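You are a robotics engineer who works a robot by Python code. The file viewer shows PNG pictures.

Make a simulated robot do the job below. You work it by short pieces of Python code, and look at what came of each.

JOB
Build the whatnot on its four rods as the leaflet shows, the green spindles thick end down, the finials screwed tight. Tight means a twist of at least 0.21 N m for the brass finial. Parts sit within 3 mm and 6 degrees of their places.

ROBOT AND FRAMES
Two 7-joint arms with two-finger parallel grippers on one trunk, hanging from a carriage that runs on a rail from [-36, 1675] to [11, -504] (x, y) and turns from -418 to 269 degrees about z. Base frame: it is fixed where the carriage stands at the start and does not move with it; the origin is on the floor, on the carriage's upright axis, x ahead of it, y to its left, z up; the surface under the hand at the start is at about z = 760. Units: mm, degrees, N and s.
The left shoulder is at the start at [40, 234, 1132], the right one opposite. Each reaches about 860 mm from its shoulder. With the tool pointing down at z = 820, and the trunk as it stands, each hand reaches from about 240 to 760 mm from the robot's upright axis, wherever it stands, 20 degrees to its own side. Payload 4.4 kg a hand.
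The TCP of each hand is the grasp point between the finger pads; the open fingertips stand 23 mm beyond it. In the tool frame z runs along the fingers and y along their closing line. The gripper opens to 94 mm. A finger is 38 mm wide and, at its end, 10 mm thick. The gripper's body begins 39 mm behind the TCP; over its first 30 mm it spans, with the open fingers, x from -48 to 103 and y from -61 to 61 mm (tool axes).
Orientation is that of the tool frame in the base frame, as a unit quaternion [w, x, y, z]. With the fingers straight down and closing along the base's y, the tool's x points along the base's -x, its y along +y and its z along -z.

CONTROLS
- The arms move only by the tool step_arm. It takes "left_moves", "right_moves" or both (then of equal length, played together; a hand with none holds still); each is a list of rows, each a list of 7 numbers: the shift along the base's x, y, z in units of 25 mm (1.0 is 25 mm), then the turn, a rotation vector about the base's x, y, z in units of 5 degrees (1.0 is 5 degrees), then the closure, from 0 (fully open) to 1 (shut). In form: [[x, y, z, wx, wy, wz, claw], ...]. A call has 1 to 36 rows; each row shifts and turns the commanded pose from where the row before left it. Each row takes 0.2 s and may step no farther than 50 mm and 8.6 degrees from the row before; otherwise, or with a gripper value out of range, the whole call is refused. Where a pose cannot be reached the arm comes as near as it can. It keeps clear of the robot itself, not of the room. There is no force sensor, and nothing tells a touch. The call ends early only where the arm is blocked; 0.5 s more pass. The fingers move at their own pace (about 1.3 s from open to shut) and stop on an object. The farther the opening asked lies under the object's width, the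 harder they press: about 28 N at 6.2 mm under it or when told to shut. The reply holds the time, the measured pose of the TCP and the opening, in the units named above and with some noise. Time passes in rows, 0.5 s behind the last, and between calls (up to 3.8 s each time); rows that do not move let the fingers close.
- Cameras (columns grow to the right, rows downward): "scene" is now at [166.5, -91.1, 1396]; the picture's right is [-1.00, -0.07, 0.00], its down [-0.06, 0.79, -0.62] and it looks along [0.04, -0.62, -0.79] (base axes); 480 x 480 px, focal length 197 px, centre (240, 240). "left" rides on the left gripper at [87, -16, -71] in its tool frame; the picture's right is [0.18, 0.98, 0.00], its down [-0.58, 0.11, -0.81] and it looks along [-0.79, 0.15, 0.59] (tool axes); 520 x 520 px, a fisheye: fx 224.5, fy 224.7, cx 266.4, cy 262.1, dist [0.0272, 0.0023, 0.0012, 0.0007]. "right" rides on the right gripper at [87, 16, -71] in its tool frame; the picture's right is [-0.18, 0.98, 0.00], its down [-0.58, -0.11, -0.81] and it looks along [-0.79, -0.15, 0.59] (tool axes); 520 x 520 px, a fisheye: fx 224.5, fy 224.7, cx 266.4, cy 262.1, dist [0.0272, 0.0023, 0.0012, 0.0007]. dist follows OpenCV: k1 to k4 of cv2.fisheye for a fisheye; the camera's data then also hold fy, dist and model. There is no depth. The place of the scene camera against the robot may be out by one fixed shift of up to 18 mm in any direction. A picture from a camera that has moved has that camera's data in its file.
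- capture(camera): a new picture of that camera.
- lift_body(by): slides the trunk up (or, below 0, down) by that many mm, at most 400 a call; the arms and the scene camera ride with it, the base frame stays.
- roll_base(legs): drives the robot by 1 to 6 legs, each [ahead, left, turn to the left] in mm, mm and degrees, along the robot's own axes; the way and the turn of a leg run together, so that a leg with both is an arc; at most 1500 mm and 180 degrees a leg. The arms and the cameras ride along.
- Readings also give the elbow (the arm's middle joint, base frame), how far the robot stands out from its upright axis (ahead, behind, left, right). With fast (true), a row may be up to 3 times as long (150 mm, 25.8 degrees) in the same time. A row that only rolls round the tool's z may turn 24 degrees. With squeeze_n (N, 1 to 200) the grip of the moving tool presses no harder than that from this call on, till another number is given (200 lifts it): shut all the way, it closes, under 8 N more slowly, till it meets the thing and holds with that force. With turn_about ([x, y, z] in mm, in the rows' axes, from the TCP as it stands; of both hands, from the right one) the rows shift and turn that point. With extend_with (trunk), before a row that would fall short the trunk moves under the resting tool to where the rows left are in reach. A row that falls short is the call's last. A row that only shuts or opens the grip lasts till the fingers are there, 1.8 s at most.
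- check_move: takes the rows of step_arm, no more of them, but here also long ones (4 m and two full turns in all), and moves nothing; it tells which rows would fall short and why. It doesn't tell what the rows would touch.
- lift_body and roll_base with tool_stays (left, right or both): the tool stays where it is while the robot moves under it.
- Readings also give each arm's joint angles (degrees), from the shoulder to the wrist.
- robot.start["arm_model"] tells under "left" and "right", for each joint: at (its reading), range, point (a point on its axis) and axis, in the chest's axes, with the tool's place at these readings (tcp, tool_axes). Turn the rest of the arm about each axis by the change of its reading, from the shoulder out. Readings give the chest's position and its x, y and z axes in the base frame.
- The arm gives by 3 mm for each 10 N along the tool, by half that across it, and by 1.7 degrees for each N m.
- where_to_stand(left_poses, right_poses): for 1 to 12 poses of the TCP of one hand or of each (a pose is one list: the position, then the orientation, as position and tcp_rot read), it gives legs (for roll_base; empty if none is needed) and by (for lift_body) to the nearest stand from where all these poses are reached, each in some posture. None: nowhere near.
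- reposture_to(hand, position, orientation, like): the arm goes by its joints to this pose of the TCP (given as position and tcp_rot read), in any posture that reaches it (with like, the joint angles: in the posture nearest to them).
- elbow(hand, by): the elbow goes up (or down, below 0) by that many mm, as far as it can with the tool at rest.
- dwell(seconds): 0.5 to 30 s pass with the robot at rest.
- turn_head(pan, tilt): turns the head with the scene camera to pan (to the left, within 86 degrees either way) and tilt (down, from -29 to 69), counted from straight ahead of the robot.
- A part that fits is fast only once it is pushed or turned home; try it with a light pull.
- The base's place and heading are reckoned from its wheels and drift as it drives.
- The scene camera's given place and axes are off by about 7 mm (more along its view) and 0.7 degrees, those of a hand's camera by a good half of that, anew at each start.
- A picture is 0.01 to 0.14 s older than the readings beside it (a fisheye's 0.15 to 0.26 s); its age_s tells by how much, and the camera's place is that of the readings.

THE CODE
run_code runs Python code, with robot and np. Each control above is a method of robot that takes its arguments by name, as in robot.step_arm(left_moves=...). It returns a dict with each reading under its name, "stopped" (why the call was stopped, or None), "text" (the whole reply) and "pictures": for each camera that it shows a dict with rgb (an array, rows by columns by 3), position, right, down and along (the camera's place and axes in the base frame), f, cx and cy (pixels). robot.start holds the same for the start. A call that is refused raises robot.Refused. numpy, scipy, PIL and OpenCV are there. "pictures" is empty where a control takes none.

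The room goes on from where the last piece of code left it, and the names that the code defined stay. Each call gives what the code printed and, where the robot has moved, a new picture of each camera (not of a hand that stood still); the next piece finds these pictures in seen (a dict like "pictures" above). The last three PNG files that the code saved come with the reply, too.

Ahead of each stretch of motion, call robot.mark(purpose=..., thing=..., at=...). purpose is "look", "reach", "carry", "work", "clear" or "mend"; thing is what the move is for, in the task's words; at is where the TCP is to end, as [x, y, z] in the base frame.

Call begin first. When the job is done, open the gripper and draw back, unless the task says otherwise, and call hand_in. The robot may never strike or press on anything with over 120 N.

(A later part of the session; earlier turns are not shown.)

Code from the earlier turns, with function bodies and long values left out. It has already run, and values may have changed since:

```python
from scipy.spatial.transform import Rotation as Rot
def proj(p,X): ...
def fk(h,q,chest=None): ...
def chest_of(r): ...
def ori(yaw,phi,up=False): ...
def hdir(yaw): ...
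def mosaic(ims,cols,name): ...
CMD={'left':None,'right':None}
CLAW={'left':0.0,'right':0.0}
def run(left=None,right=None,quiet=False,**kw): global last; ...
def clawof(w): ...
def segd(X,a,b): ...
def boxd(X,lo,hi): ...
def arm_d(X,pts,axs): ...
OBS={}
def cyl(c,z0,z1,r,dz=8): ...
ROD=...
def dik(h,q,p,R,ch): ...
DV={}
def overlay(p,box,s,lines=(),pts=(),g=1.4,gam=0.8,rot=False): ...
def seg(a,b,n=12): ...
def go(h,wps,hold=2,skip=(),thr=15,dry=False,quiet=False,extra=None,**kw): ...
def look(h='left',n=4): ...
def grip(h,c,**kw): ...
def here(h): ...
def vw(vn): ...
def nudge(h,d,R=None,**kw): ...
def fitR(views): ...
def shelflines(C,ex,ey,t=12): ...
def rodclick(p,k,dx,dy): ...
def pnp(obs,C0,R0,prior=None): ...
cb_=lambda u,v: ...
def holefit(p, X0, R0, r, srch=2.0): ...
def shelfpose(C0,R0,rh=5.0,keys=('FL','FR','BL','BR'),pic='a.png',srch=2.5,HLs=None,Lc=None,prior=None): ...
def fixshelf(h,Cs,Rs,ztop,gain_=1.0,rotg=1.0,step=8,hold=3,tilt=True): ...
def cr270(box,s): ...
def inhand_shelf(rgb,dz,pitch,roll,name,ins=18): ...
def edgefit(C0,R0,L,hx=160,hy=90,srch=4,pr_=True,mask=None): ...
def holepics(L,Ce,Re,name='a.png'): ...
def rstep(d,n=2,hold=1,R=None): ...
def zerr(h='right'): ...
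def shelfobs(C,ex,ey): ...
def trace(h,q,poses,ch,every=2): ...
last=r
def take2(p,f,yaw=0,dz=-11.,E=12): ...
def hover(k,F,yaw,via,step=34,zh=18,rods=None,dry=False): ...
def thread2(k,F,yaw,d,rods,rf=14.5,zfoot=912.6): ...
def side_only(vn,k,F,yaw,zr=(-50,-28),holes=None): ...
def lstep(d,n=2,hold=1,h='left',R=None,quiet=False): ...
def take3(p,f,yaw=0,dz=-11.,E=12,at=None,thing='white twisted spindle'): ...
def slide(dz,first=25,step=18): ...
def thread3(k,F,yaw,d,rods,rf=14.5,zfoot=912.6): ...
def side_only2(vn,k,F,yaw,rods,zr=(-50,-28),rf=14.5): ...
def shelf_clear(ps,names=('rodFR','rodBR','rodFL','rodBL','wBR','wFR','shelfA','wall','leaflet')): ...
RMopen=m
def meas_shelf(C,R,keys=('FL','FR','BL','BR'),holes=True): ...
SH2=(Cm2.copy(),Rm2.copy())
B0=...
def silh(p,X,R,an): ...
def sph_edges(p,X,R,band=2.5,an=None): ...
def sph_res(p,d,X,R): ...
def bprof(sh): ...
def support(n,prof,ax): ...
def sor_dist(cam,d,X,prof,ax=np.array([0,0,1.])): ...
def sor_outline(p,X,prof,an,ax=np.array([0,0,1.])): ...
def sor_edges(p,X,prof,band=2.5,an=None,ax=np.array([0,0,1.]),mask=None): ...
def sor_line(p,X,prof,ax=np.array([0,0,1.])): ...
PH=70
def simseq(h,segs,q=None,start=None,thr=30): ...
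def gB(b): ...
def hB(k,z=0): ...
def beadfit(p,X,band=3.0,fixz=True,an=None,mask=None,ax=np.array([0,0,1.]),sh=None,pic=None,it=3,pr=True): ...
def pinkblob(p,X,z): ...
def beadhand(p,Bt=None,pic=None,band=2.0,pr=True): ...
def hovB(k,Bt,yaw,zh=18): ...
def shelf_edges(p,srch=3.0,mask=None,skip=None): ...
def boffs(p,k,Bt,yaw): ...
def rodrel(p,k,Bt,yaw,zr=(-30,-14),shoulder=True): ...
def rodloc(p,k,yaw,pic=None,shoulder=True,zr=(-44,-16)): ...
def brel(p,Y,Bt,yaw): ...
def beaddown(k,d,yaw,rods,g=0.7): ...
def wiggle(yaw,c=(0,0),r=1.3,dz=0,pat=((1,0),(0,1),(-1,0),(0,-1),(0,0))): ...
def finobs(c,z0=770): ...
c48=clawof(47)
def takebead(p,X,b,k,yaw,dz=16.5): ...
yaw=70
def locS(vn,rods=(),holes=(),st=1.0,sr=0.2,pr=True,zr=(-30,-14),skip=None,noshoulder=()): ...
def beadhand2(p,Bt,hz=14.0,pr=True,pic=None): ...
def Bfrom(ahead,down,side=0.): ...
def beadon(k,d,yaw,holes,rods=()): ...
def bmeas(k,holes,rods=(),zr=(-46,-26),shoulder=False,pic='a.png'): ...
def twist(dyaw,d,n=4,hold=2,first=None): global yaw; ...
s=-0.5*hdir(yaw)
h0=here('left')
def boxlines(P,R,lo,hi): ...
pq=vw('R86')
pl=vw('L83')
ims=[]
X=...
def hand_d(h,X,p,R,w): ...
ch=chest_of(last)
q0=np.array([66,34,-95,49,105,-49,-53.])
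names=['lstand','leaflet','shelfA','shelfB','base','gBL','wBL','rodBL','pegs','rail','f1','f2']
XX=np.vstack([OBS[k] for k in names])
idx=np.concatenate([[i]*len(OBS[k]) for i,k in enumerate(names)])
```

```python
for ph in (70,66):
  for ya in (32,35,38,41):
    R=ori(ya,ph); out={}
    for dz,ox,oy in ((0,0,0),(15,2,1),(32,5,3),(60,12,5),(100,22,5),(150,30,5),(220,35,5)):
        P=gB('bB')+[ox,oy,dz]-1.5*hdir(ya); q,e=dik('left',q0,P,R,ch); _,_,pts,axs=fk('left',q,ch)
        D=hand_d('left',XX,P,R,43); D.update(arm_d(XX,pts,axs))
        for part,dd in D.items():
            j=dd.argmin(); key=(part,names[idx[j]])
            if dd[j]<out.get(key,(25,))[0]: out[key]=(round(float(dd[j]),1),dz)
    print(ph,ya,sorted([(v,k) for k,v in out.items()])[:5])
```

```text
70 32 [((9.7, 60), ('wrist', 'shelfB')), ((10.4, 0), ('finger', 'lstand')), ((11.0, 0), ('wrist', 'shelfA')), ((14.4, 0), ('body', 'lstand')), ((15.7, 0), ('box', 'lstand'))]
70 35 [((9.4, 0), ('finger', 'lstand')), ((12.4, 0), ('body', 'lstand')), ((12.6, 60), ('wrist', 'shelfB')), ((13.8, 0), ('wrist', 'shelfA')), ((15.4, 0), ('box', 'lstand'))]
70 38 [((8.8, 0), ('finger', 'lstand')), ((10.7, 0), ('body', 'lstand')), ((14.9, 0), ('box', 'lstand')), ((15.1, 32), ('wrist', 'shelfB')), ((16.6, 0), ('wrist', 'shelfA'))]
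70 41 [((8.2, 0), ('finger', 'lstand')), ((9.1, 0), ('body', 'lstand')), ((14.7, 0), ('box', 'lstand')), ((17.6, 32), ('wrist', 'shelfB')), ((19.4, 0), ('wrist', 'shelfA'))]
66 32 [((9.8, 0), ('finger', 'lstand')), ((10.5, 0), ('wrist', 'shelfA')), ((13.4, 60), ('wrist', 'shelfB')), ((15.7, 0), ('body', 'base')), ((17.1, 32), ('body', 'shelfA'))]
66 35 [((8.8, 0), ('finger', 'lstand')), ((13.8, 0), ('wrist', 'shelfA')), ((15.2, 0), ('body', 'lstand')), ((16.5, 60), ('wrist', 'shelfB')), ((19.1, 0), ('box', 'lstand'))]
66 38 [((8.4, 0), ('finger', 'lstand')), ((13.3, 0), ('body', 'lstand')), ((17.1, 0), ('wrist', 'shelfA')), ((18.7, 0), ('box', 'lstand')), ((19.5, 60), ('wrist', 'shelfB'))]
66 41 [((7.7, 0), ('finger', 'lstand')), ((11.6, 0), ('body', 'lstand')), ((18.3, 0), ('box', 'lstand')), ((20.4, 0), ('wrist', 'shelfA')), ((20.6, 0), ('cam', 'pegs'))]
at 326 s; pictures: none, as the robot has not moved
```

```python
ya=38; Ra=ori(ya,PH); c44=clawof(44); G=gB('bB')-1.5*hdir(ya)
w1=[(h0+[0,0,62],None,c44,20),(np.array([150,-680,1128.]),ori(58,PH)),(np.array([320,-725,1115.]),ori(42,PH)),(G+[36,5,230],Ra),(G+[30,5,150],Ra,None,28),(G+[22,5,100],Ra,None,22),(G+[12,5,60],Ra,None,18),(G+[6,3,36],Ra,None,14)]
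CL=CLAW['left']; CLAW['left']=c44; go('left',w1,dry=True,skip=['bBR','rodBR','bB']); CLAW['left']=CL
robot.mark(purpose='clear',thing='pink bead',at=[float(x) for x in w1[0][0]])
grip('left',c44); go('left',w1[:1],hold=0,ease=False)
robot.mark(purpose='reach',thing='pink bead',at=[float(x) for x in G])
go('left',w1[1:],step=38)
p=look(); X=beadfit(p,B0['bB'],band=4,pic='a.png',mask=RMopen); beadfit(p,X,fixz=False,mask=RMopen)
overlay(p,(130,80,420,330),3,boxlines(np.zeros(3),np.eye(3),[305,-900,760],[420,-787,844]),g=1.6,rot=True).save('b.png')
```

```text
rows 28 ik err 0.0 q end [  71.   40. -102.   63.   93.  -43.  -16.] elbow [ 449. -417. 1130.] close: [((11.3, 27), ('finger', 'lstand')), ((12.7, 24), ('wrist', 'shelfB')), ((12.9, 24), ('finger', 'leaflet')), ((15.6, 0), ('finger', 'shelfB')), ((21.6, 25), ('body', 'shelfA')), ((24.5, 25), ('finger', 'base')), ((27.1, 27), ('body', 'leaflet')), ((29.0, 0), ('finger', 'wBR')), ((29.1, 27), ('finger', 'tray'))]
every row is in reach
left t 326.5 stop None pos [  -7.1 -640.2 1046.3] err [-2.67  1.97 -1.83] rot err [ 0.1   0.41 -0.14] w 43.8 q [93.1, 21.4, -99.8, 93.8, 87.8, -61.3, 13.9] elb [340.7, -487.3, 1246.9]
left t 327.8 stop None pos [  -7.2 -641.2 1107.4] err [-2.77  0.97 -2.73] rot err [ 0.1   0.41 -0.14] w 43.8 q [97.3, 21.7, -95.8, 93.9, 92.4, -66.6, 13.0] elb [341.7, -482.5, 1275.1]
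left t 332.6 stop None pos [ 313.5 -732.2  825.9] err [-3.62  1.92 -1.2 ] rot err [ 0.02  0.34 -0.53] w 43.8 q [71.1, 39.8, -101.4, 63.4, 93.5, -43.1, -16.3] elb [447.9, -416.9, 1129.0]
L113 P [ 315.52 -732.12  826.79] P-cmd [-1.6   2.   -0.31] rot [-0.02  0.46 -0.43]
bead [ 310.89 -736.67  774.48] n 60 res 0.12
bead [ 310.73 -736.9   774.22] n 60 res 0.1
at 333 s; pictures: scene, left, a.png, b.png
```

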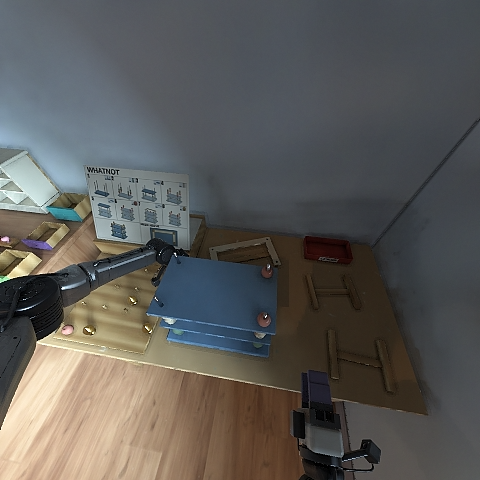

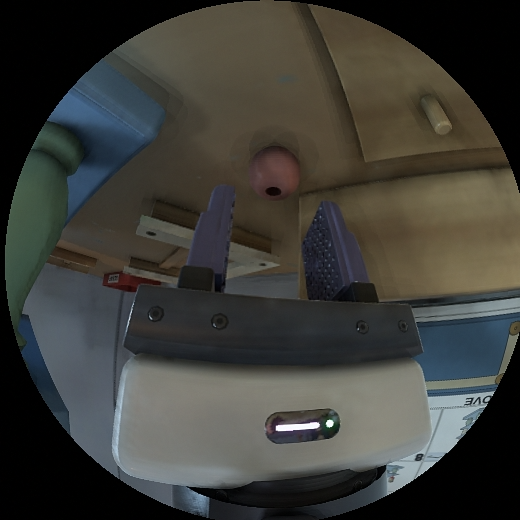

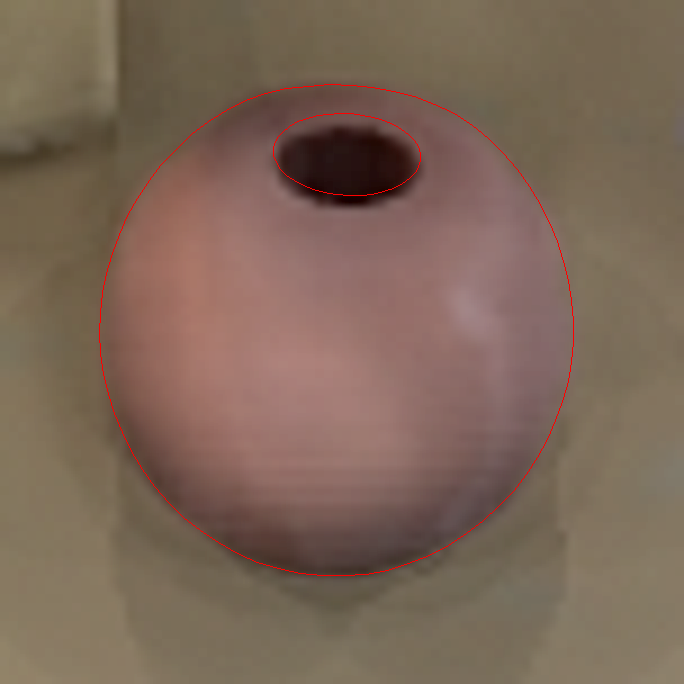

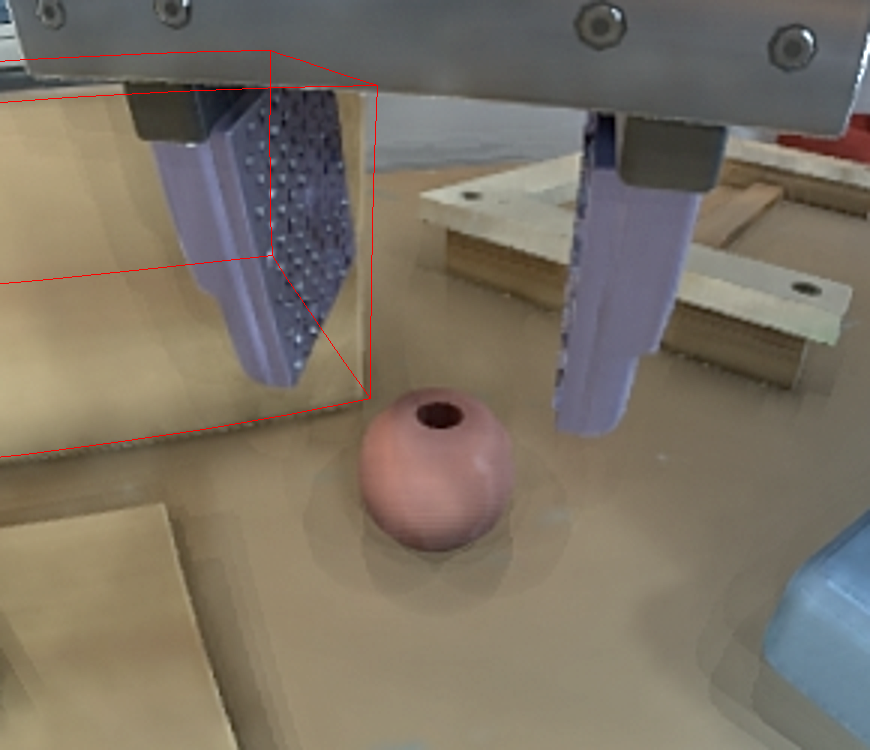

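```python
def takebead(p,X,b,k,yaw,dz=16.5,up=(0,0,45),back=0.):
    g=X+[0,0,dz]-back*hdir(yaw); h=here('left'); d=g-p['P']; R=ori(yaw,PH)
    go('left',[(h+[d[0]*0.8,d[1]*0.8,d[2]*0.45],R,None,14),(h+d,R,None,14)],hold=0,ease=False)
    grip('left',1.0); OBS.pop(b,None)
    robot.mark(purpose='carry',thing='pink bead',at=[float(x) for x in (ROD[k][0],ROD[k][1],1046.)])
    go('left',[(here('left')+up,None,None,15)],hold=1)
    return look()
p2=takebead(p,X,'bB','BL',ya,dz=17,up=(8,2,45),back=0.5)
Bt=beadhand2(p2,Bfrom(0,17),pic='a.png')
yaw=50; Rp=ori(yaw,PH)
via=[(G+[24,4,100],None,None,22),(G+[32,5,160],None,None,28),(G+[25,15,270],None),(np.array([300,-685,1122.]),ori(46,PH)),(hovB('BL',Bt,yaw)+[10,-10,10],Rp),(hovB('BL',Bt,yaw),Rp,None,12)]
go('left',via,dry=True,skip=['rodBL'])
if last['left_gripper_width']>27:
    go('left',via,step=34)
    p=look(); p,ims=locS(p['name'],[],['rh1','rh2','rh3','rh4']); B2=beadhand2(p,Bt); Bt=(Bt+B2)/2; Y=rodloc(p,'BL',yaw,pic='b.png'); d=brel(p,Y,Bt,yaw)
```

```text
left t 333.7 stop None pos [ 308.  -736.3  791.3] err [-4.79  1.97 -0.49] rot err [ 0.06  0.51 -0.51] w 43.8 q [67.0, 35.8, -99.5, 56.2, 94.9, -41.5, -20.5] elb [428.0, -420.4, 1105.2]
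left t 334.6 stop None pos [ 308.9 -736.7  790.9] err [-3.89  1.57 -0.89] rot err [ 0.06  0.13 -0.14] w 27.3 q [67.1, 35.8, -99.7, 56.3, 94.4, -41.5, -19.6] elb [426.1, -423.3, 1104.4]
left t 336.0 stop None pos [ 317.5 -736.3  836. ] err [-3.29 -0.03 -0.79] rot err [ 0.06  0.13 -0.14] w 27.3 q [71.0, 40.3, -99.3, 63.4, 92.3, -44.9, -16.0] elb [449.9, -413.7, 1131.9]
L114 P [ 318.89 -736.89  836.82] P-cmd [-1.9  -0.61  0.03] rot [-0.06  0.2  -0.06]
L114 tool [ 6.48  0.33 17.03] ahead -0.26 down 18.22 res 0.13 hole r 4.71 0.29
rows 17 ik err 0.0 q end [ 98.  55. -95. 104.  95. -70.  -1.] elbow [ 522. -366. 1264.] close: [((16.0, 0), ('wrist', 'shelfB')), ((23.2, 0), ('finger', 'lstand')), ((24.0, 0), ('finger', 'leaflet')), ((27.6, 0), ('body', 'shelfA'))]
every row is in reach
left t 339.5 stop None pos [ 249.6 -636.  1112.3] err [-3.11  1.57 -3.32] rot err [ 0.23  0.05 -0.26] w 27.3 q [99.0, 54.7, -97.1, 104.6, 95.3, -69.1, -0.3] elb [521.6, -367.6, 1266.3]
L115 P [ 249.87 -635.02 1114.94] P-cmd [-2.84  2.56 -0.68] rot [ 0.13  0.06 -0.18]
L115 d [ 0.1  -0.73  0.78 -0.01 -0.16  0.08] edges 117 med px 0.28 px {'rh2': [-0.03, -0.13], 'rh3': [0.2, -0.07]}
L115 tool [ 7.01  0.03 16.33] ahead -1.0 down 17.75 res 0.16 hole r 4.42 0.33
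rod side [-1.4   1.05  0.  ] depth by hole 0.7 by shoulder 0.78
foot - rod [-1.77  1.44 18.94] depth 0.43 side 2.24
at 340 s; pictures: scene, left, a.png, b.png
```

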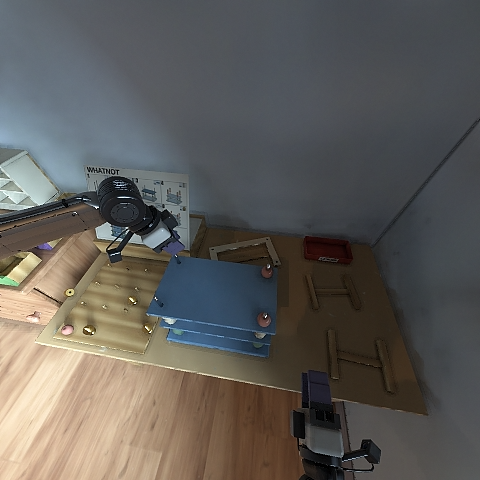

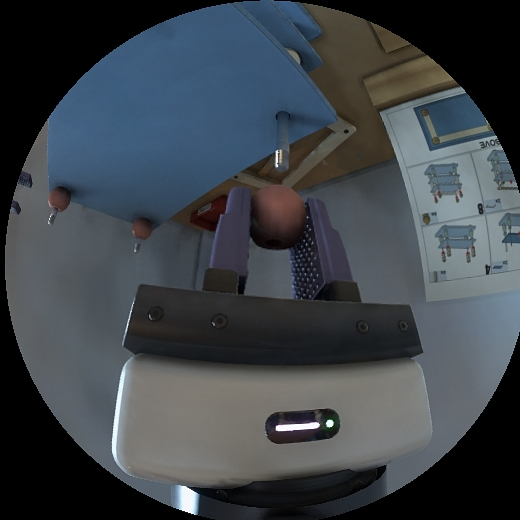

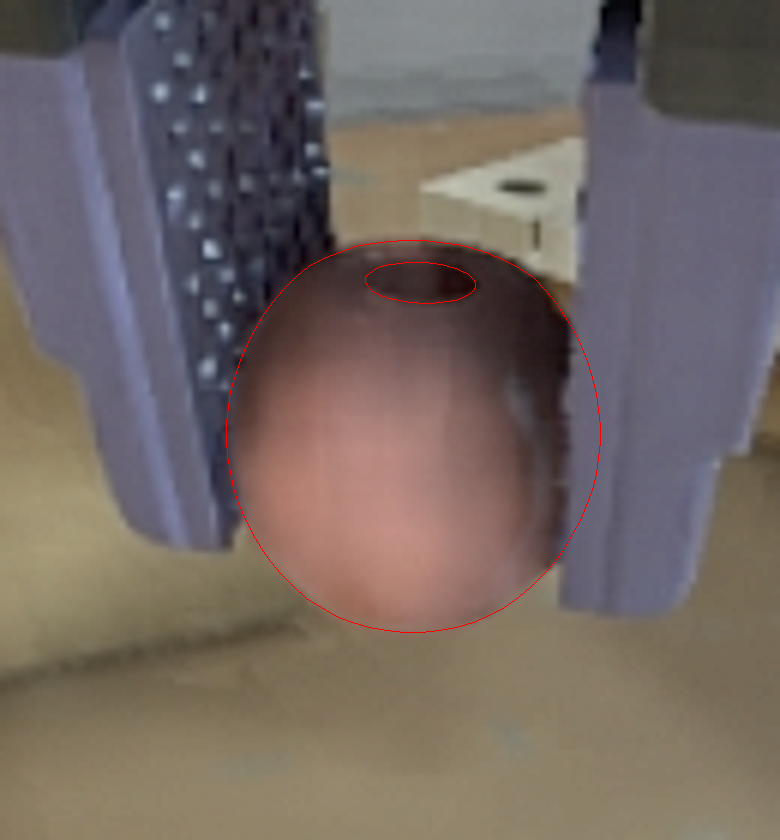

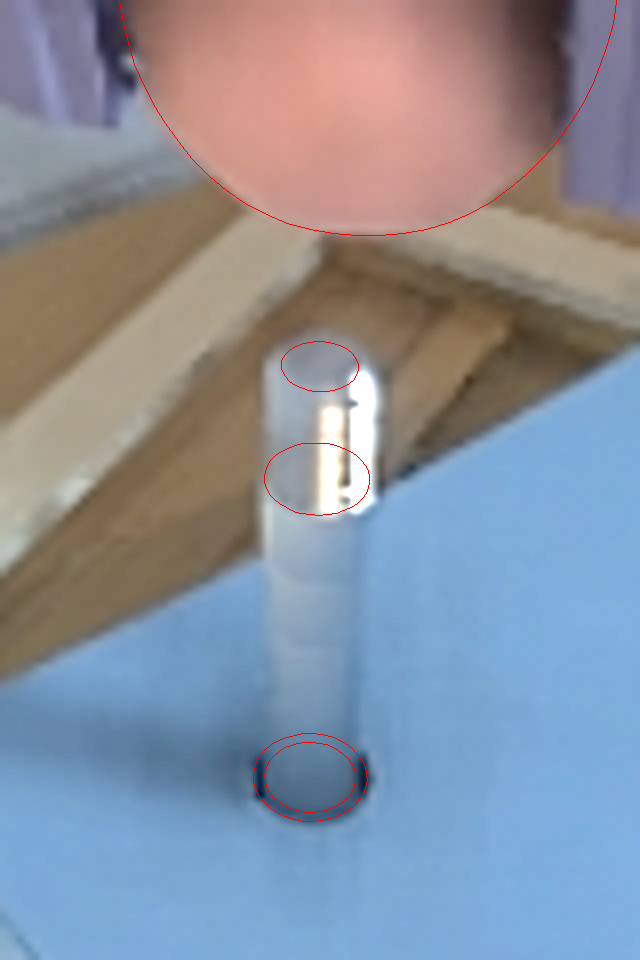

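```python
HO=['rh1','rh2','rh3','rh4']
def beadon(k,d,holes):
    nudge('left',[-d[0],-d[1],5-d[2]],step=8)
    p,d=bmeas(k,holes,zr=(-44,-16),shoulder=True)
    if np.hypot(*d[:2])>0.8:
        lstep([-0.8*d[0],-0.8*d[1],2.2-d[2]],n=1,hold=2); p,d=bmeas(k,holes,zr=(-44,-16),shoulder=True)
        if np.hypot(*d[:2])>1.2: print('not aligned'); return p,d
    z0=zerr('left')
    lstep([-0.6*d[0],-0.6*d[1],-4.5-d[2]],n=2,hold=2)
    p,d=bmeas(k,holes); print(z0); return p,d
p,d=beadon('BL',d,HO)
```

```text
left t 340.6 stop None pos [ 250.9 -637.3 1101.2] err [-3.58  1.71 -0.48] rot err [ 0.23  0.05 -0.26] w 27.3 q [97.6, 54.7, -97.4, 104.2, 94.4, -68.0, -0.7] elb [519.9, -368.4, 1262.4]
L116 P [ 251.63 -638.05 1101.59] P-cmd [-2.85  0.96 -0.1 ] rot [ 0.08  0.12 -0.17]
L116 d [-0.07  0.57  1.66  0.08 -0.22  0.12] edges 112 med px 0.23 px {'rh2': [0.17, -0.04]}
L116 tool [ 7.06 -0.03 16.27] ahead -1.06 down 17.7 res 0.23 hole r 4.38 0.36
rod side [-1.46  1.14  0.  ] depth by hole 1.0 by shoulder 1.11
foot - rod [ 0.08 -0.15  6.46] depth 0.03 side -0.16
zerr -0.48247384716228225
left t 341.5 stop None pos [ 251.8 -637.9 1095.4] err [-2.63  1.02  4.68] rot err [ 0.23  0.05 -0.26] w 27.3 q [97.0, 54.7, -97.3, 104.3, 94.0, -67.5, -0.7] elb [522.4, -368.7, 1260.7]
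L117 P [ 252.19 -638.19 1097.13] P-cmd [-2.24  0.73  6.41] rot [ 0.12  0.14 -0.2 ]
L117 d [-0.56  0.33  1.82  0.07 -0.19  0.11] edges 110 med px 0.28 px {'rh2': [0.11, -0.01]}
L117 tool [ 6.94  0.11 16.46] ahead -0.89 down 17.85 res 0.24 hole r 4.37 0.37
rod side [-1.41  1.12  0.  ] depth by hole 1.3 by shoulder 1.75
foot - rod [ 0.26 -0.29  2.17] depth -0.02 side -0.39
zerr 4.682274724493254
-0.48247384716228225
at 342 s; pictures: scene, left, a.png
```

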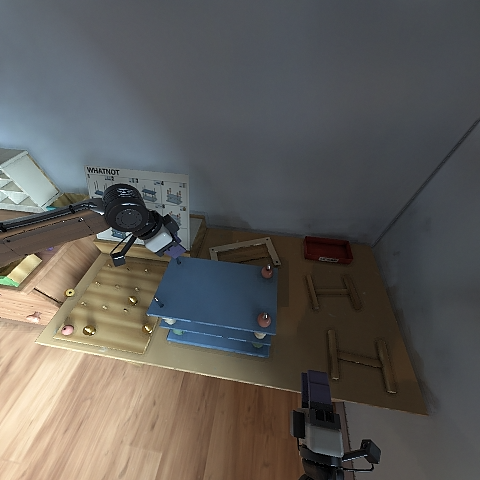

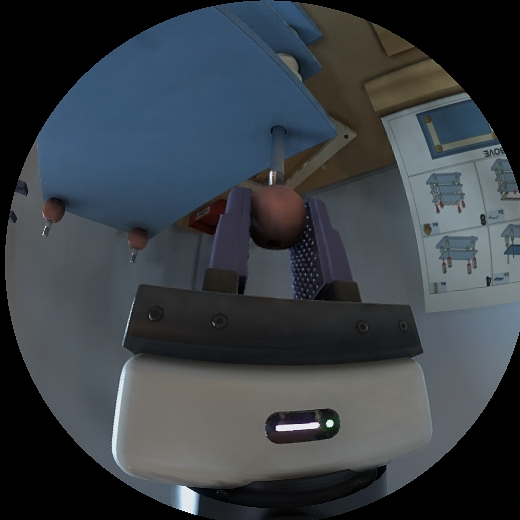

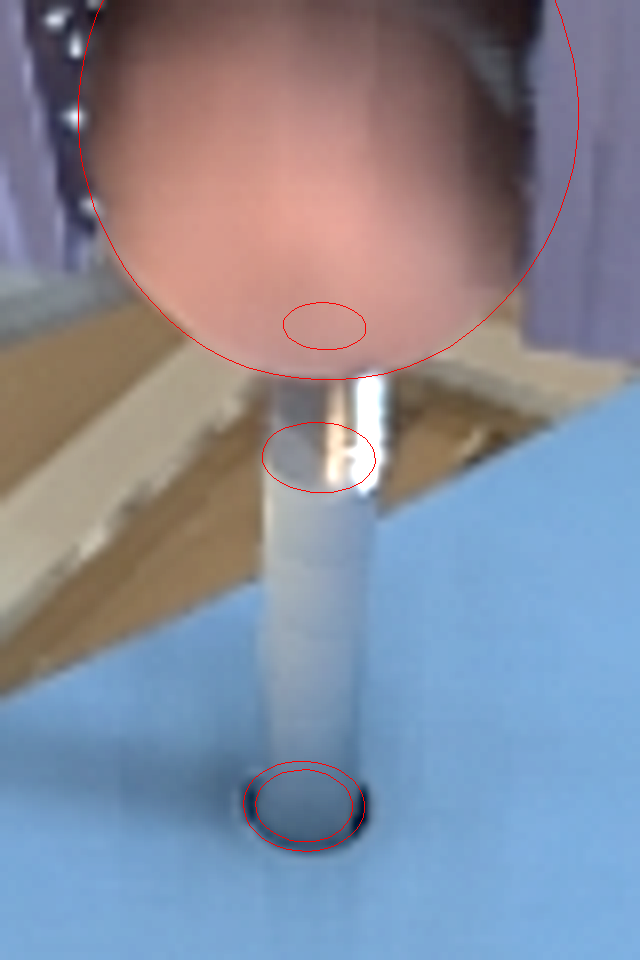

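```python
vn=p['name']
for kw in (dict(rods=['BR','FR'],zr=(-19,-13)),dict(rods=['BR','FR'],zr=(-19,-13),skip=lambda uv:uv[1]<135 and uv[0]>200),dict(rods=[],skip=lambda uv:uv[1]<135 and uv[0]>200)):
    p,ims=locS(vn,holes=HO,**kw); Y=rodloc(p,'BL',yaw,shoulder=False,zr=(-46,-26)); d=brel(p,Y,Bt,yaw)
    if ims: mosaic(ims,4,'a.png')
C0,R0=SH2
overlay(p,(20,0,370,290),3,shelflines(C0,R0[:,0],R0[:,1])[:4],g=1.4,rot=True).save('b.png')
```

```text
L117 d [-0.58 -0.28  1.4   0.17 -0.16  0.15] edges 108 med px 0.24 px {'BR': [-0.66, -0.21], 'FR': [-0.24, -0.64], 'rh2': [0.15, 0.22]}
rod side [-1.49  1.18  0.  ] depth by hole 1.3 by shoulder 1.74
foot - rod [ 0.31 -0.93  1.75] depth 0.36 side -0.92
L117 d [ 1.12 -0.63  0.88  0.18  0.02  0.05] edges 92 med px 0.18 px {'BR': [-0.44, -0.16], 'FR': [-0.49, -0.56], 'rh2': [0.01, 0.33]}
rod side [-0.19  0.16  0.  ] depth by hole 0.4 by shoulder 0.35
foot - rod [ 0.09 -0.95  1.23] depth 0.54 side -0.79
L117 d [ 1.28 -0.17  1.16  0.05  0.03 -0.05] edges 92 med px 0.2 px {'rh2': [-0.01, 0.02]}
rod side [-0.54  0.45  0.  ] depth by hole 0.2 by shoulder 0.36
foot - rod [ 0.47 -0.98  1.51] depth 0.27 side -1.05
at 342 s; pictures: a.png, b.png
```

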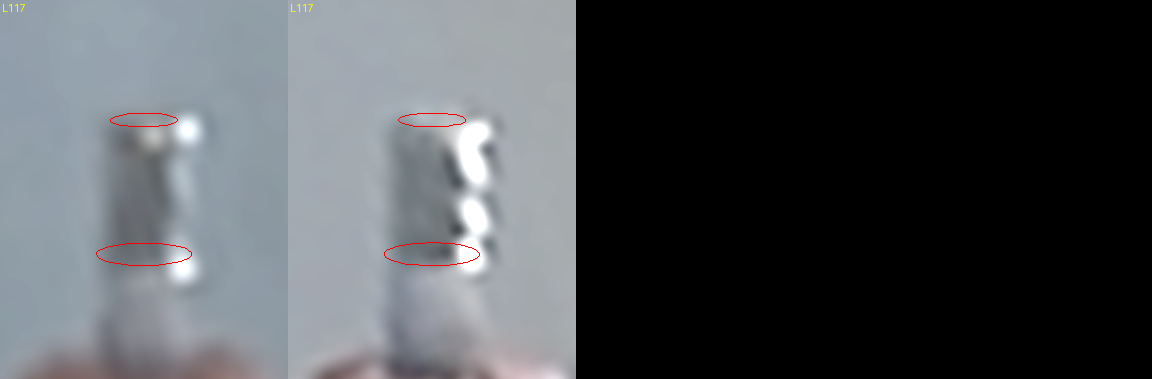

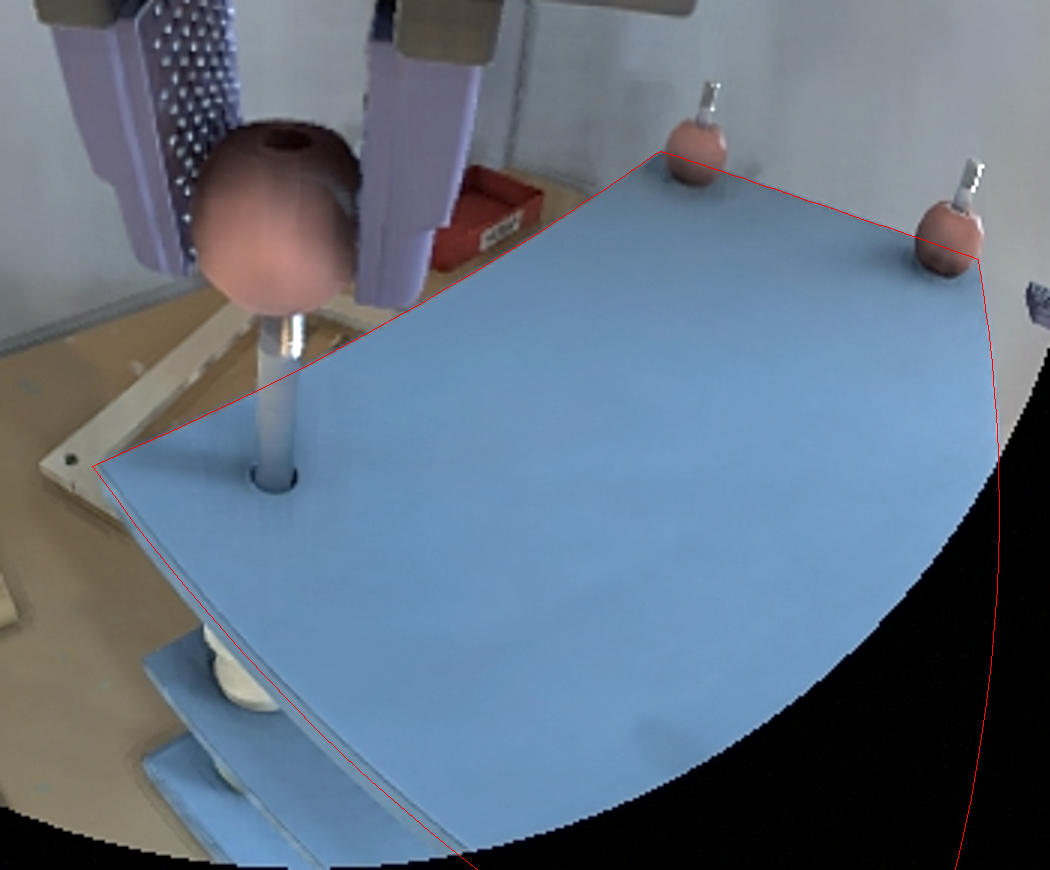

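```python
robot.mark(purpose='mend',thing='pink bead',at=[float(x) for x in here('left')])
SK=lambda uv:uv[1]<150 and uv[0]>200
def bmeas(k,holes,rods=(),zr=(-46,-26),shoulder=False,pic='a.png',skip=None,zfix=0.):
    p=look(); vn=p['name']; p,_=locS(vn,rods,holes,skip=skip,zr=(-19,-13))
    if zfix:
        a=np.r_[ROD[k][:2],1014.6]-p['position']; DV[vn][:3]+=a/abs(a[2])*(-zfix); p=vw(vn)
    beadhand2(p,Bt); Y=rodloc(p,k,yaw,pic=pic,shoulder=shoulder,zr=zr); d=brel(p,Y,Bt,yaw); print('zerr',zerr('left')); return p,d
s=0.7*hdir(yaw+90)-1.6*hdir(yaw); p0,R0=CMD['left']
run(left=[(p0+[0,0,6],R0,1.0),(p0+s+[0,0,8.5],R0,1.0),(p0+s+[0,0,8.5],R0,1.0),(p0+s+[0,0,8.5],R0,1.0)])
p,d=bmeas('BL',HO,['BR','FR'],skip=SK,zfix=-1.4)
```

```text
left t 342.4 stop None pos [ 252.9 -635.6 1096.6] err [-2.31  1.76 -2.62] rot err [ 0.23  0.05 -0.26] w 27.3 q [97.2, 55.0, -97.1, 104.5, 94.1, -67.9, -0.7] elb [524.9, -368.9, 1262.2]
L118 P [ 252.76 -636.44 1098.04] P-cmd [-2.45  0.92 -1.18] rot [ 0.22  0.08 -0.03]
L118 d [ 1.55 -1.17  0.98  0.33 -0.08 -0.04] edges 89 med px 0.27 px {'BR': [-0.44, -0.14], 'FR': [-0.14, -0.69], 'rh1': [-0.17, -0.62], 'rh2': [0.05, 0.88]}
L118 tool [ 7.1   0.02 16.2 ] ahead -1.14 down 17.65 res 0.17 hole r 4.35 0.32
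rod side [-0.46  0.38  0.  ] depth by hole 0.3 by shoulder 0.12
foot - rod [ 0.6  -0.87  0.84] depth 0.1 side -1.05
zerr -2.6177252755069276
at 342 s; pictures: scene, a.png
```

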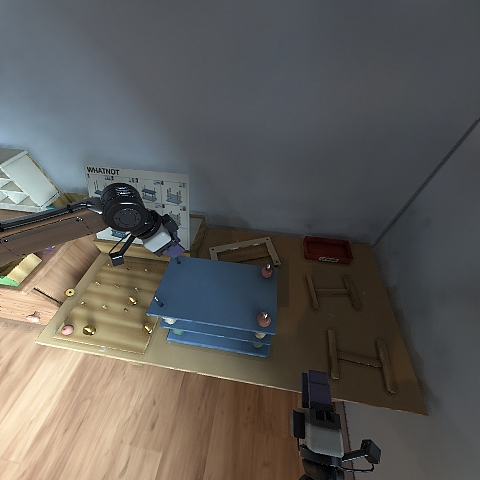

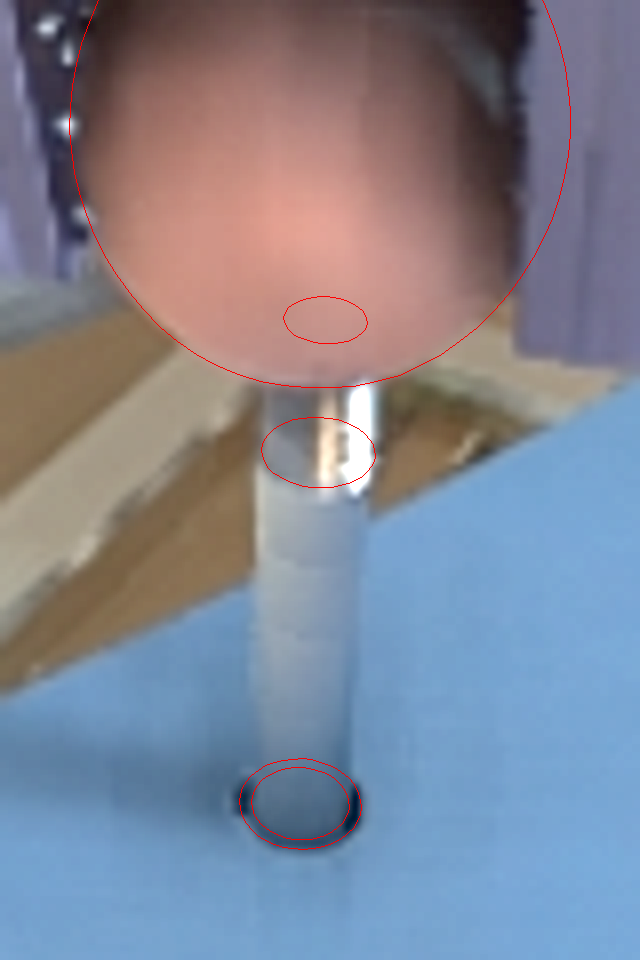

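```python
robot.mark(purpose='carry',thing='pink bead',at=[float(ROD['BL'][0]),float(ROD['BL'][1]),1046.])
s=0.6*hdir(yaw+90); p0,R0=CMD['left']
run(left=[(p0+s+[0,0,-1],R0,1.0),(p0+s+[0,0,-6.5],R0,1.0),(p0+s+[0,0,-6.5],R0,1.0),(p0+s+[0,0,-6.5],R0,1.0)])
p,d=bmeas('BL',HO,['BR','FR'],skip=SK,zfix=-1.4)
```

```text
left t 343.4 stop None pos [ 252.4 -635.5 1091.3] err [-2.42  1.4  -1.42] rot err [ 0.23  0.05 -0.26] w 27.3 q [96.5, 55.0, -97.3, 104.6, 93.5, -67.3, -0.6] elb [522.0, -366.8, 1257.2]
L119 P [ 251.78 -637.04 1090.66] P-cmd [-3.04 -0.15 -2.06] rot [ 0.26  0.06 -0.17]
L119 d [ 1.34 -0.16  2.43  0.11 -0.01  0.02] edges 87 med px 0.19 px {'BR': [0.01, -0.32], 'FR': [-0.44, -0.51], 'rh2': [0.12, 0.34]}
L119 tool [ 6.92  0.11 16.44] ahead -0.88 down 17.81 res 0.2 hole r 4.38 0.36
rod side [-0.74  0.6   0.  ] depth by hole 0.6 by shoulder 0.26
foot - rod [-0.17 -0.56 -5.09] depth 0.49 side -0.32
zerr -1.417725275506882
at 343 s; pictures: scene, left, a.png
```

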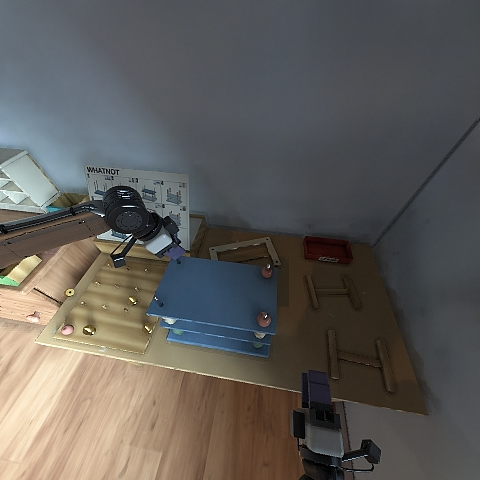

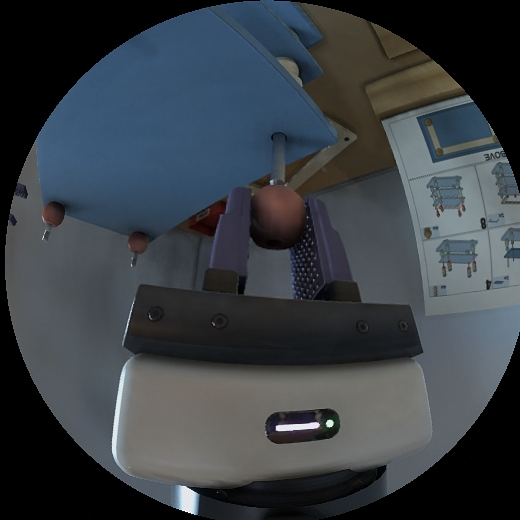

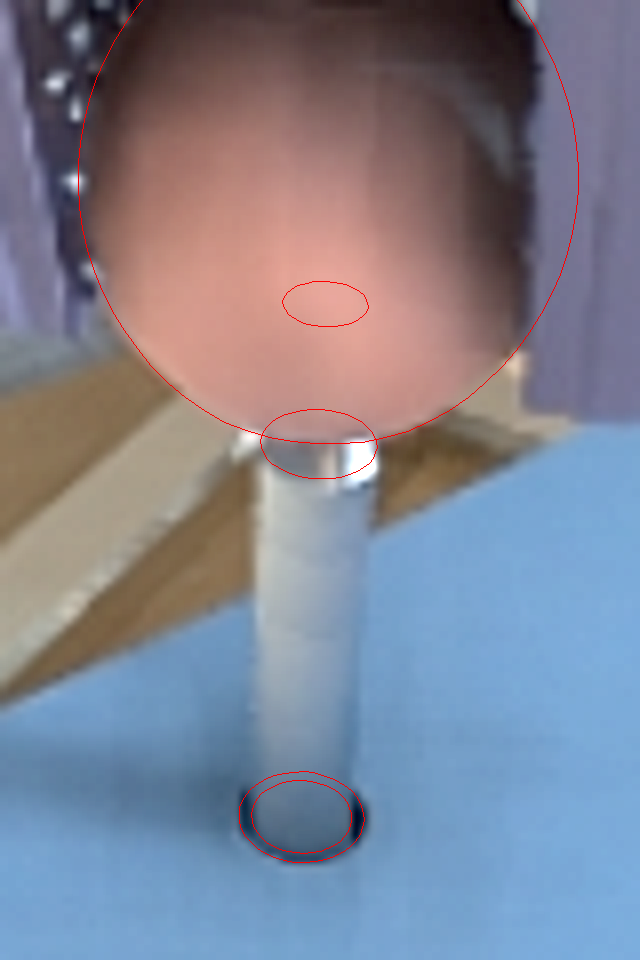

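```python
def beadpass(k,d,holes,rods=(),skip=None,zfix=0.,dy=10,g=0.6):
    z0=zerr('left')
    twist(dy,[0,0,-4.2],n=5,first=np.array([-g*d[0],-g*d[1],-11.8-d[2]]))
    p,d=bmeas(k,holes,rods,skip=skip,zfix=zfix,zr=(-47,-36))
    if d[2]>-14.2: print('caught'); return False,d
    nudge('left',[0,0,1015.2-(ROD[k][2]+d[2])],step=13,hold=1); print(zerr('left')); return True,d
ok,d=beadpass('BL',d,HO,['BR','FR'],SK,-1.4)
```

```text
left t 345.1 stop None pos [ 252.  -635.  1080.4] err [-2.89  1.46 -1.41] rot err [-0.13 -0.13 -0.2 ] w 27.3 q [94.5, 55.0, -96.3, 103.3, 96.0, -67.2, -12.7] elb [521.1, -368.1, 1249.2]
L120 P [ 252.95 -635.47 1081.59] P-cmd [-1.93  0.99 -0.22] rot [-0.17  0.04 -0.08]
L120 d [ 3.35 -1.48  0.24  0.26  0.18 -0.05] edges 94 med px 0.15 px {'BR': [-0.58, -0.31], 'FR': [-0.23, -0.49], 'rh2': [-0.18, 0.91]}
L120 tool [ 6.6   0.41 16.74] ahead -0.48 down 17.99 res 0.18 hole r 4.62 0.25
rod side [ 0.74 -0.88  0.  ] depth by hole -1.3 by shoulder 2.49
foot - rod [ -0.16  -0.28 -16.36] depth 0.28 side -0.16
zerr -1.4116803432659708
left t 346.3 stop None pos [ 252.4 -633.8 1046.8] err [-2.49  2.66 -1.97] rot err [-0.25 -0.03 -0.05] w 27.3 q [91.4, 54.9, -98.0, 102.9, 93.5, -63.5, -13.0] elb [518.9, -367.5, 1239.9]
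-1.97074470462735
at 346 s; pictures: scene, left, a.png
```

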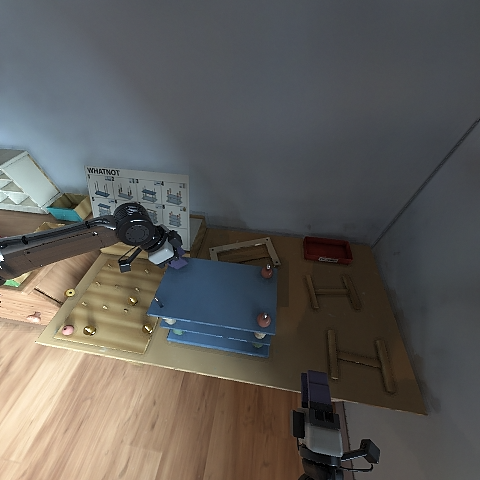

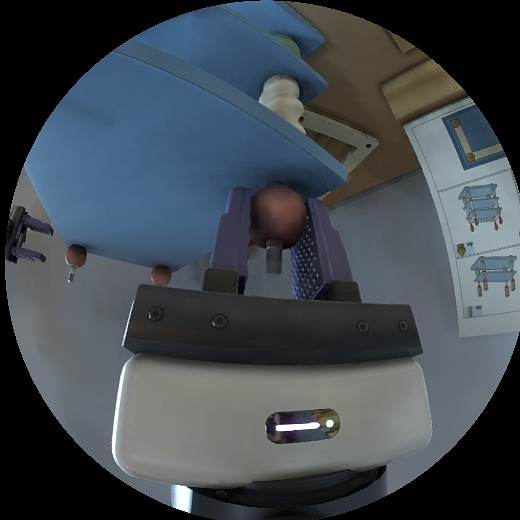

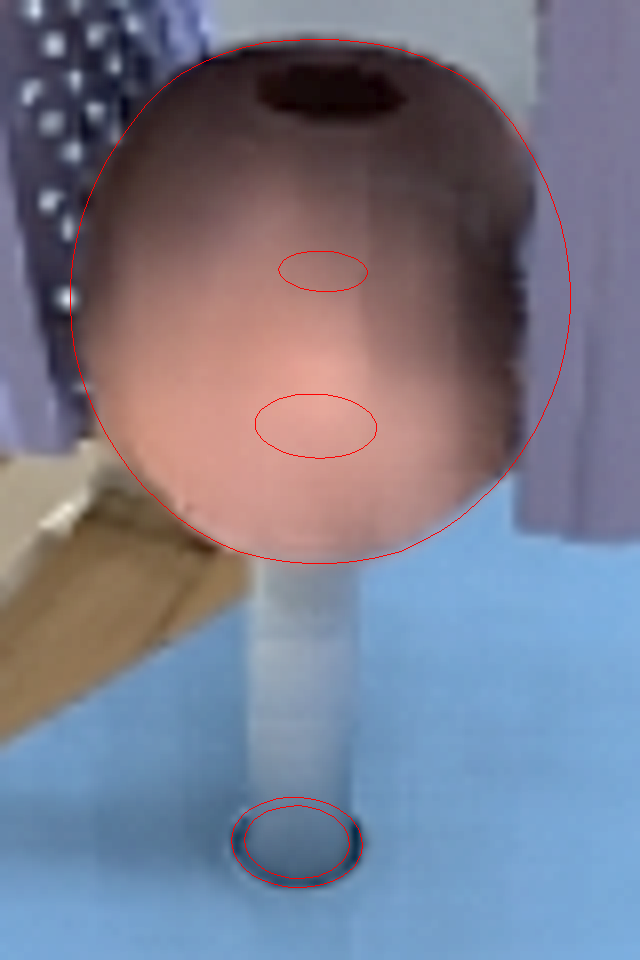

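```python
OBS['bBL']=cyl(ROD['BL'],1014,1043,16); h0=here('left')
ya=15; Ra=ori(ya,PH); G=gB('bD')
w1=[(h0+[0,0,62],None,c48,20),(np.array([370,-590,1110.]),ori(48,PH)),(np.array([560,-480,980.]),ori(25,PH)),(G+[-8,-3,65],Ra),(G+[0,0,34],Ra,None,15)]
CL=CLAW['left']; CLAW['left']=c48; go('left',w1+[(G,Ra)],dry=True,skip=['bBL','rodBL','bD','tray','table']); CLAW['left']=CL
robot.mark(purpose='clear',thing='pink bead',at=[float(x) for x in w1[0][0]])
grip('left',c48); go('left',w1[:1],hold=0,ease=False)
robot.mark(purpose='reach',thing='pink bead',at=[float(x) for x in G])
go('left',w1[1:],step=38)
p=look(n=8); X=pinkblob(p,B0['bD'],784); print(X); X=beadfit(p,X,band=4,pic='a.png',mask=RMopen); X_=beadfit(p,X,fixz=False,mask=RMopen)
```

```text
rows 25 ik err 0.0 q end [  73.   84. -124.   81.  118.  -22.  -38.] elbow [ 605. -183. 1202.] close: [((16.2, 0), ('finger', 'shelfB')), ((21.5, 24), ('finger', 'f3')), ((29.8, 0), ('finger', 'wBL'))]
every row is in reach
left t 347.2 stop None pos [ 252.5 -633.8 1046.7] err [-2.39  2.66 -2.07] rot err [-0.11 -0.13 -0.09] w 47.2 q [91.4, 54.8, -98.0, 102.9, 93.5, -63.5, -12.9] elb [521.6, -370.7, 1239.1]
left t 348.4 stop None pos [ 253.3 -634.5 1109.8] err [-1.59  1.96 -0.97] rot err [-0.11 -0.13 -0.09] w 47.2 q [96.1, 55.2, -94.2, 103.2, 97.6, -70.4, -12.5] elb [520.5, -366.5, 1261.5]
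left t 352.3 stop None pos [ 641.2 -441.   832.9] err [-2.7  1.3 -2.2] rot err [-0.15 -0.01 -0.6 ] w 47.2 q [72.4, 89.6, -116.1, 86.6, 107.1, -28.0, -30.7] elb [611.7, -156.0, 1208.7]
L121 P [ 642.37 -441.58  834.97] P-cmd [-1.53  0.72 -0.13] rot [-0.17  0.09 -0.42]
[ 643.38 -443.33  784.  ]
bead [ 643.35 -442.26  785.15] n 60 res 0.1
bead [ 643.35 -442.14  785.25] n 60 res 0.1
at 352 s; pictures: scene, left, a.png
```

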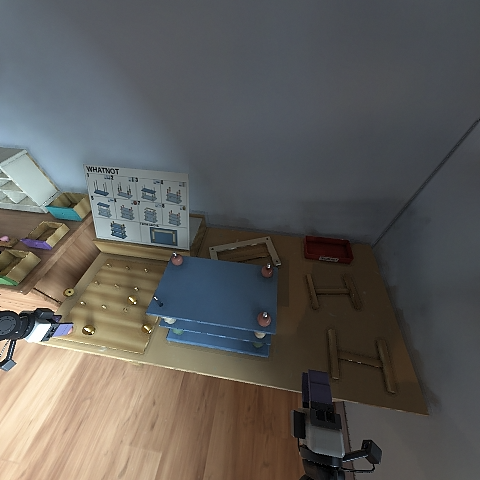

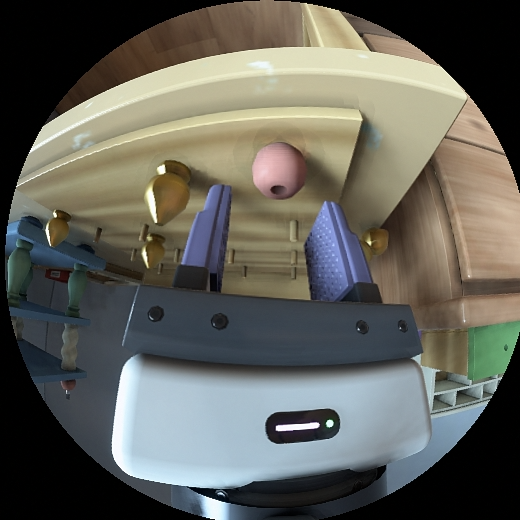

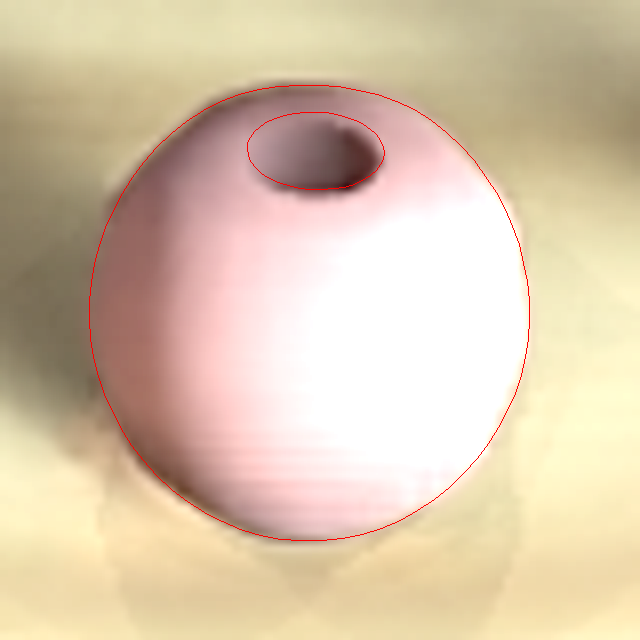

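```python
p2=takebead(p,X,'bD','FL',ya,dz=16.2)
Bt=beadhand2(p2,Bfrom(0,17),pic='a.png')
yaw=45; Rp=ori(yaw,PH)
via=[(np.array([560,-465,950.]),ori(22,PH)),(np.array([380,-495,1105.]),ori(38,PH)),(hovB('FL',Bt,yaw)+[25,2,12],Rp),(hovB('FL',Bt,yaw),Rp,None,12)]
go('left',via,dry=True,skip=['rodFL'])
if last['left_gripper_width']>26:
    go('left',via,step=36)
    p=look(); p,ims=locS(p['name'],['BL','BR','FR'],[],zr=(-19,-13)); B2=beadhand2(p,Bt); Bt=(Bt+B2)/2; Y=rodloc(p,'FL',yaw,pic='b.png'); d=brel(p,Y,Bt,yaw)
    C0,R0=SH2; overlay(p,(20,0,500,290),2,shelflines(C0,R0[:,0],R0[:,1])[:4],g=1.4,rot=True).save('c.png')
```

```text
left t 353.4 stop None pos [ 643.5 -441.5  799.9] err [-1.38  1.47 -1.58] rot err [-0.15 -0.01 -0.6 ] w 47.2 q [67.6, 84.7, -118.1, 81.3, 116.7, -22.3, -38.2] elb [604.6, -180.8, 1200.0]
left t 354.5 stop None pos [ 643.5 -441.5  799.9] err [-1.38  1.47 -1.58] rot err [-0.15 -0.01 -0.6 ] w 29.1 q [67.6, 84.7, -118.1, 81.3, 116.7, -22.2, -38.2] elb [604.6, -180.8, 1200.0]
left t 355.8 stop None pos [ 642.9 -441.5  844.4] err [-1.98  1.47 -2.08] rot err [-0.15 -0.01 -0.6 ] w 29.1 q [71.8, 90.4, -114.4, 87.1, 106.5, -29.1, -30.4] elb [608.7, -151.4, 1214.7]
L122 P [ 643.51 -441.66  844.19] P-cmd [-1.37  1.32 -2.28] rot [-0.13  0.1  -0.4 ]
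L122 tool [ 4.05 -0.05 16.35] ahead 1.78 down 16.75 res 0.16 hole r 4.59 0.25
rows 20 ik err 0.0 q end [ 93.  68. -87. 132.  88. -74.  20.] elbow [ 569. -297. 1246.] close: []
every row is in reach
left t 359.8 stop None pos [ 247.  -504.9 1111.6] err [-4.85  1.17 -3.16] rot err [-0.19  0.09 -0.46] w 29.1 q [95.1, 67.9, -90.0, 132.1, 87.7, -73.2, 20.3] elb [570.2, -296.2, 1249.4]
L123 P [ 249.18 -504.03 1114.13] P-cmd [-2.67  2.04 -0.63] rot [-0.22  0.24 -0.27]
L123 d [ 0.83 -0.95  0.06  0.03 -0.05  0.07] edges 124 med px 0.27 px {'BL': [-0.62, -0.2], 'BR': [-0.61, -0.05], 'FR': [-0.19, -0.25]}
L123 tool [ 4.16  0.33 16.09] ahead 1.59 down 16.55 res 0.2 hole r 4.43 0.42
rod side [-1.05  0.68  0.  ] depth by hole 1.0 by shoulder 0.1
foot - rod [-1.36  0.56 18.14] depth 0.56 side 1.36
at 360 s; pictures: scene, left, a.png, b.png, c.png
```

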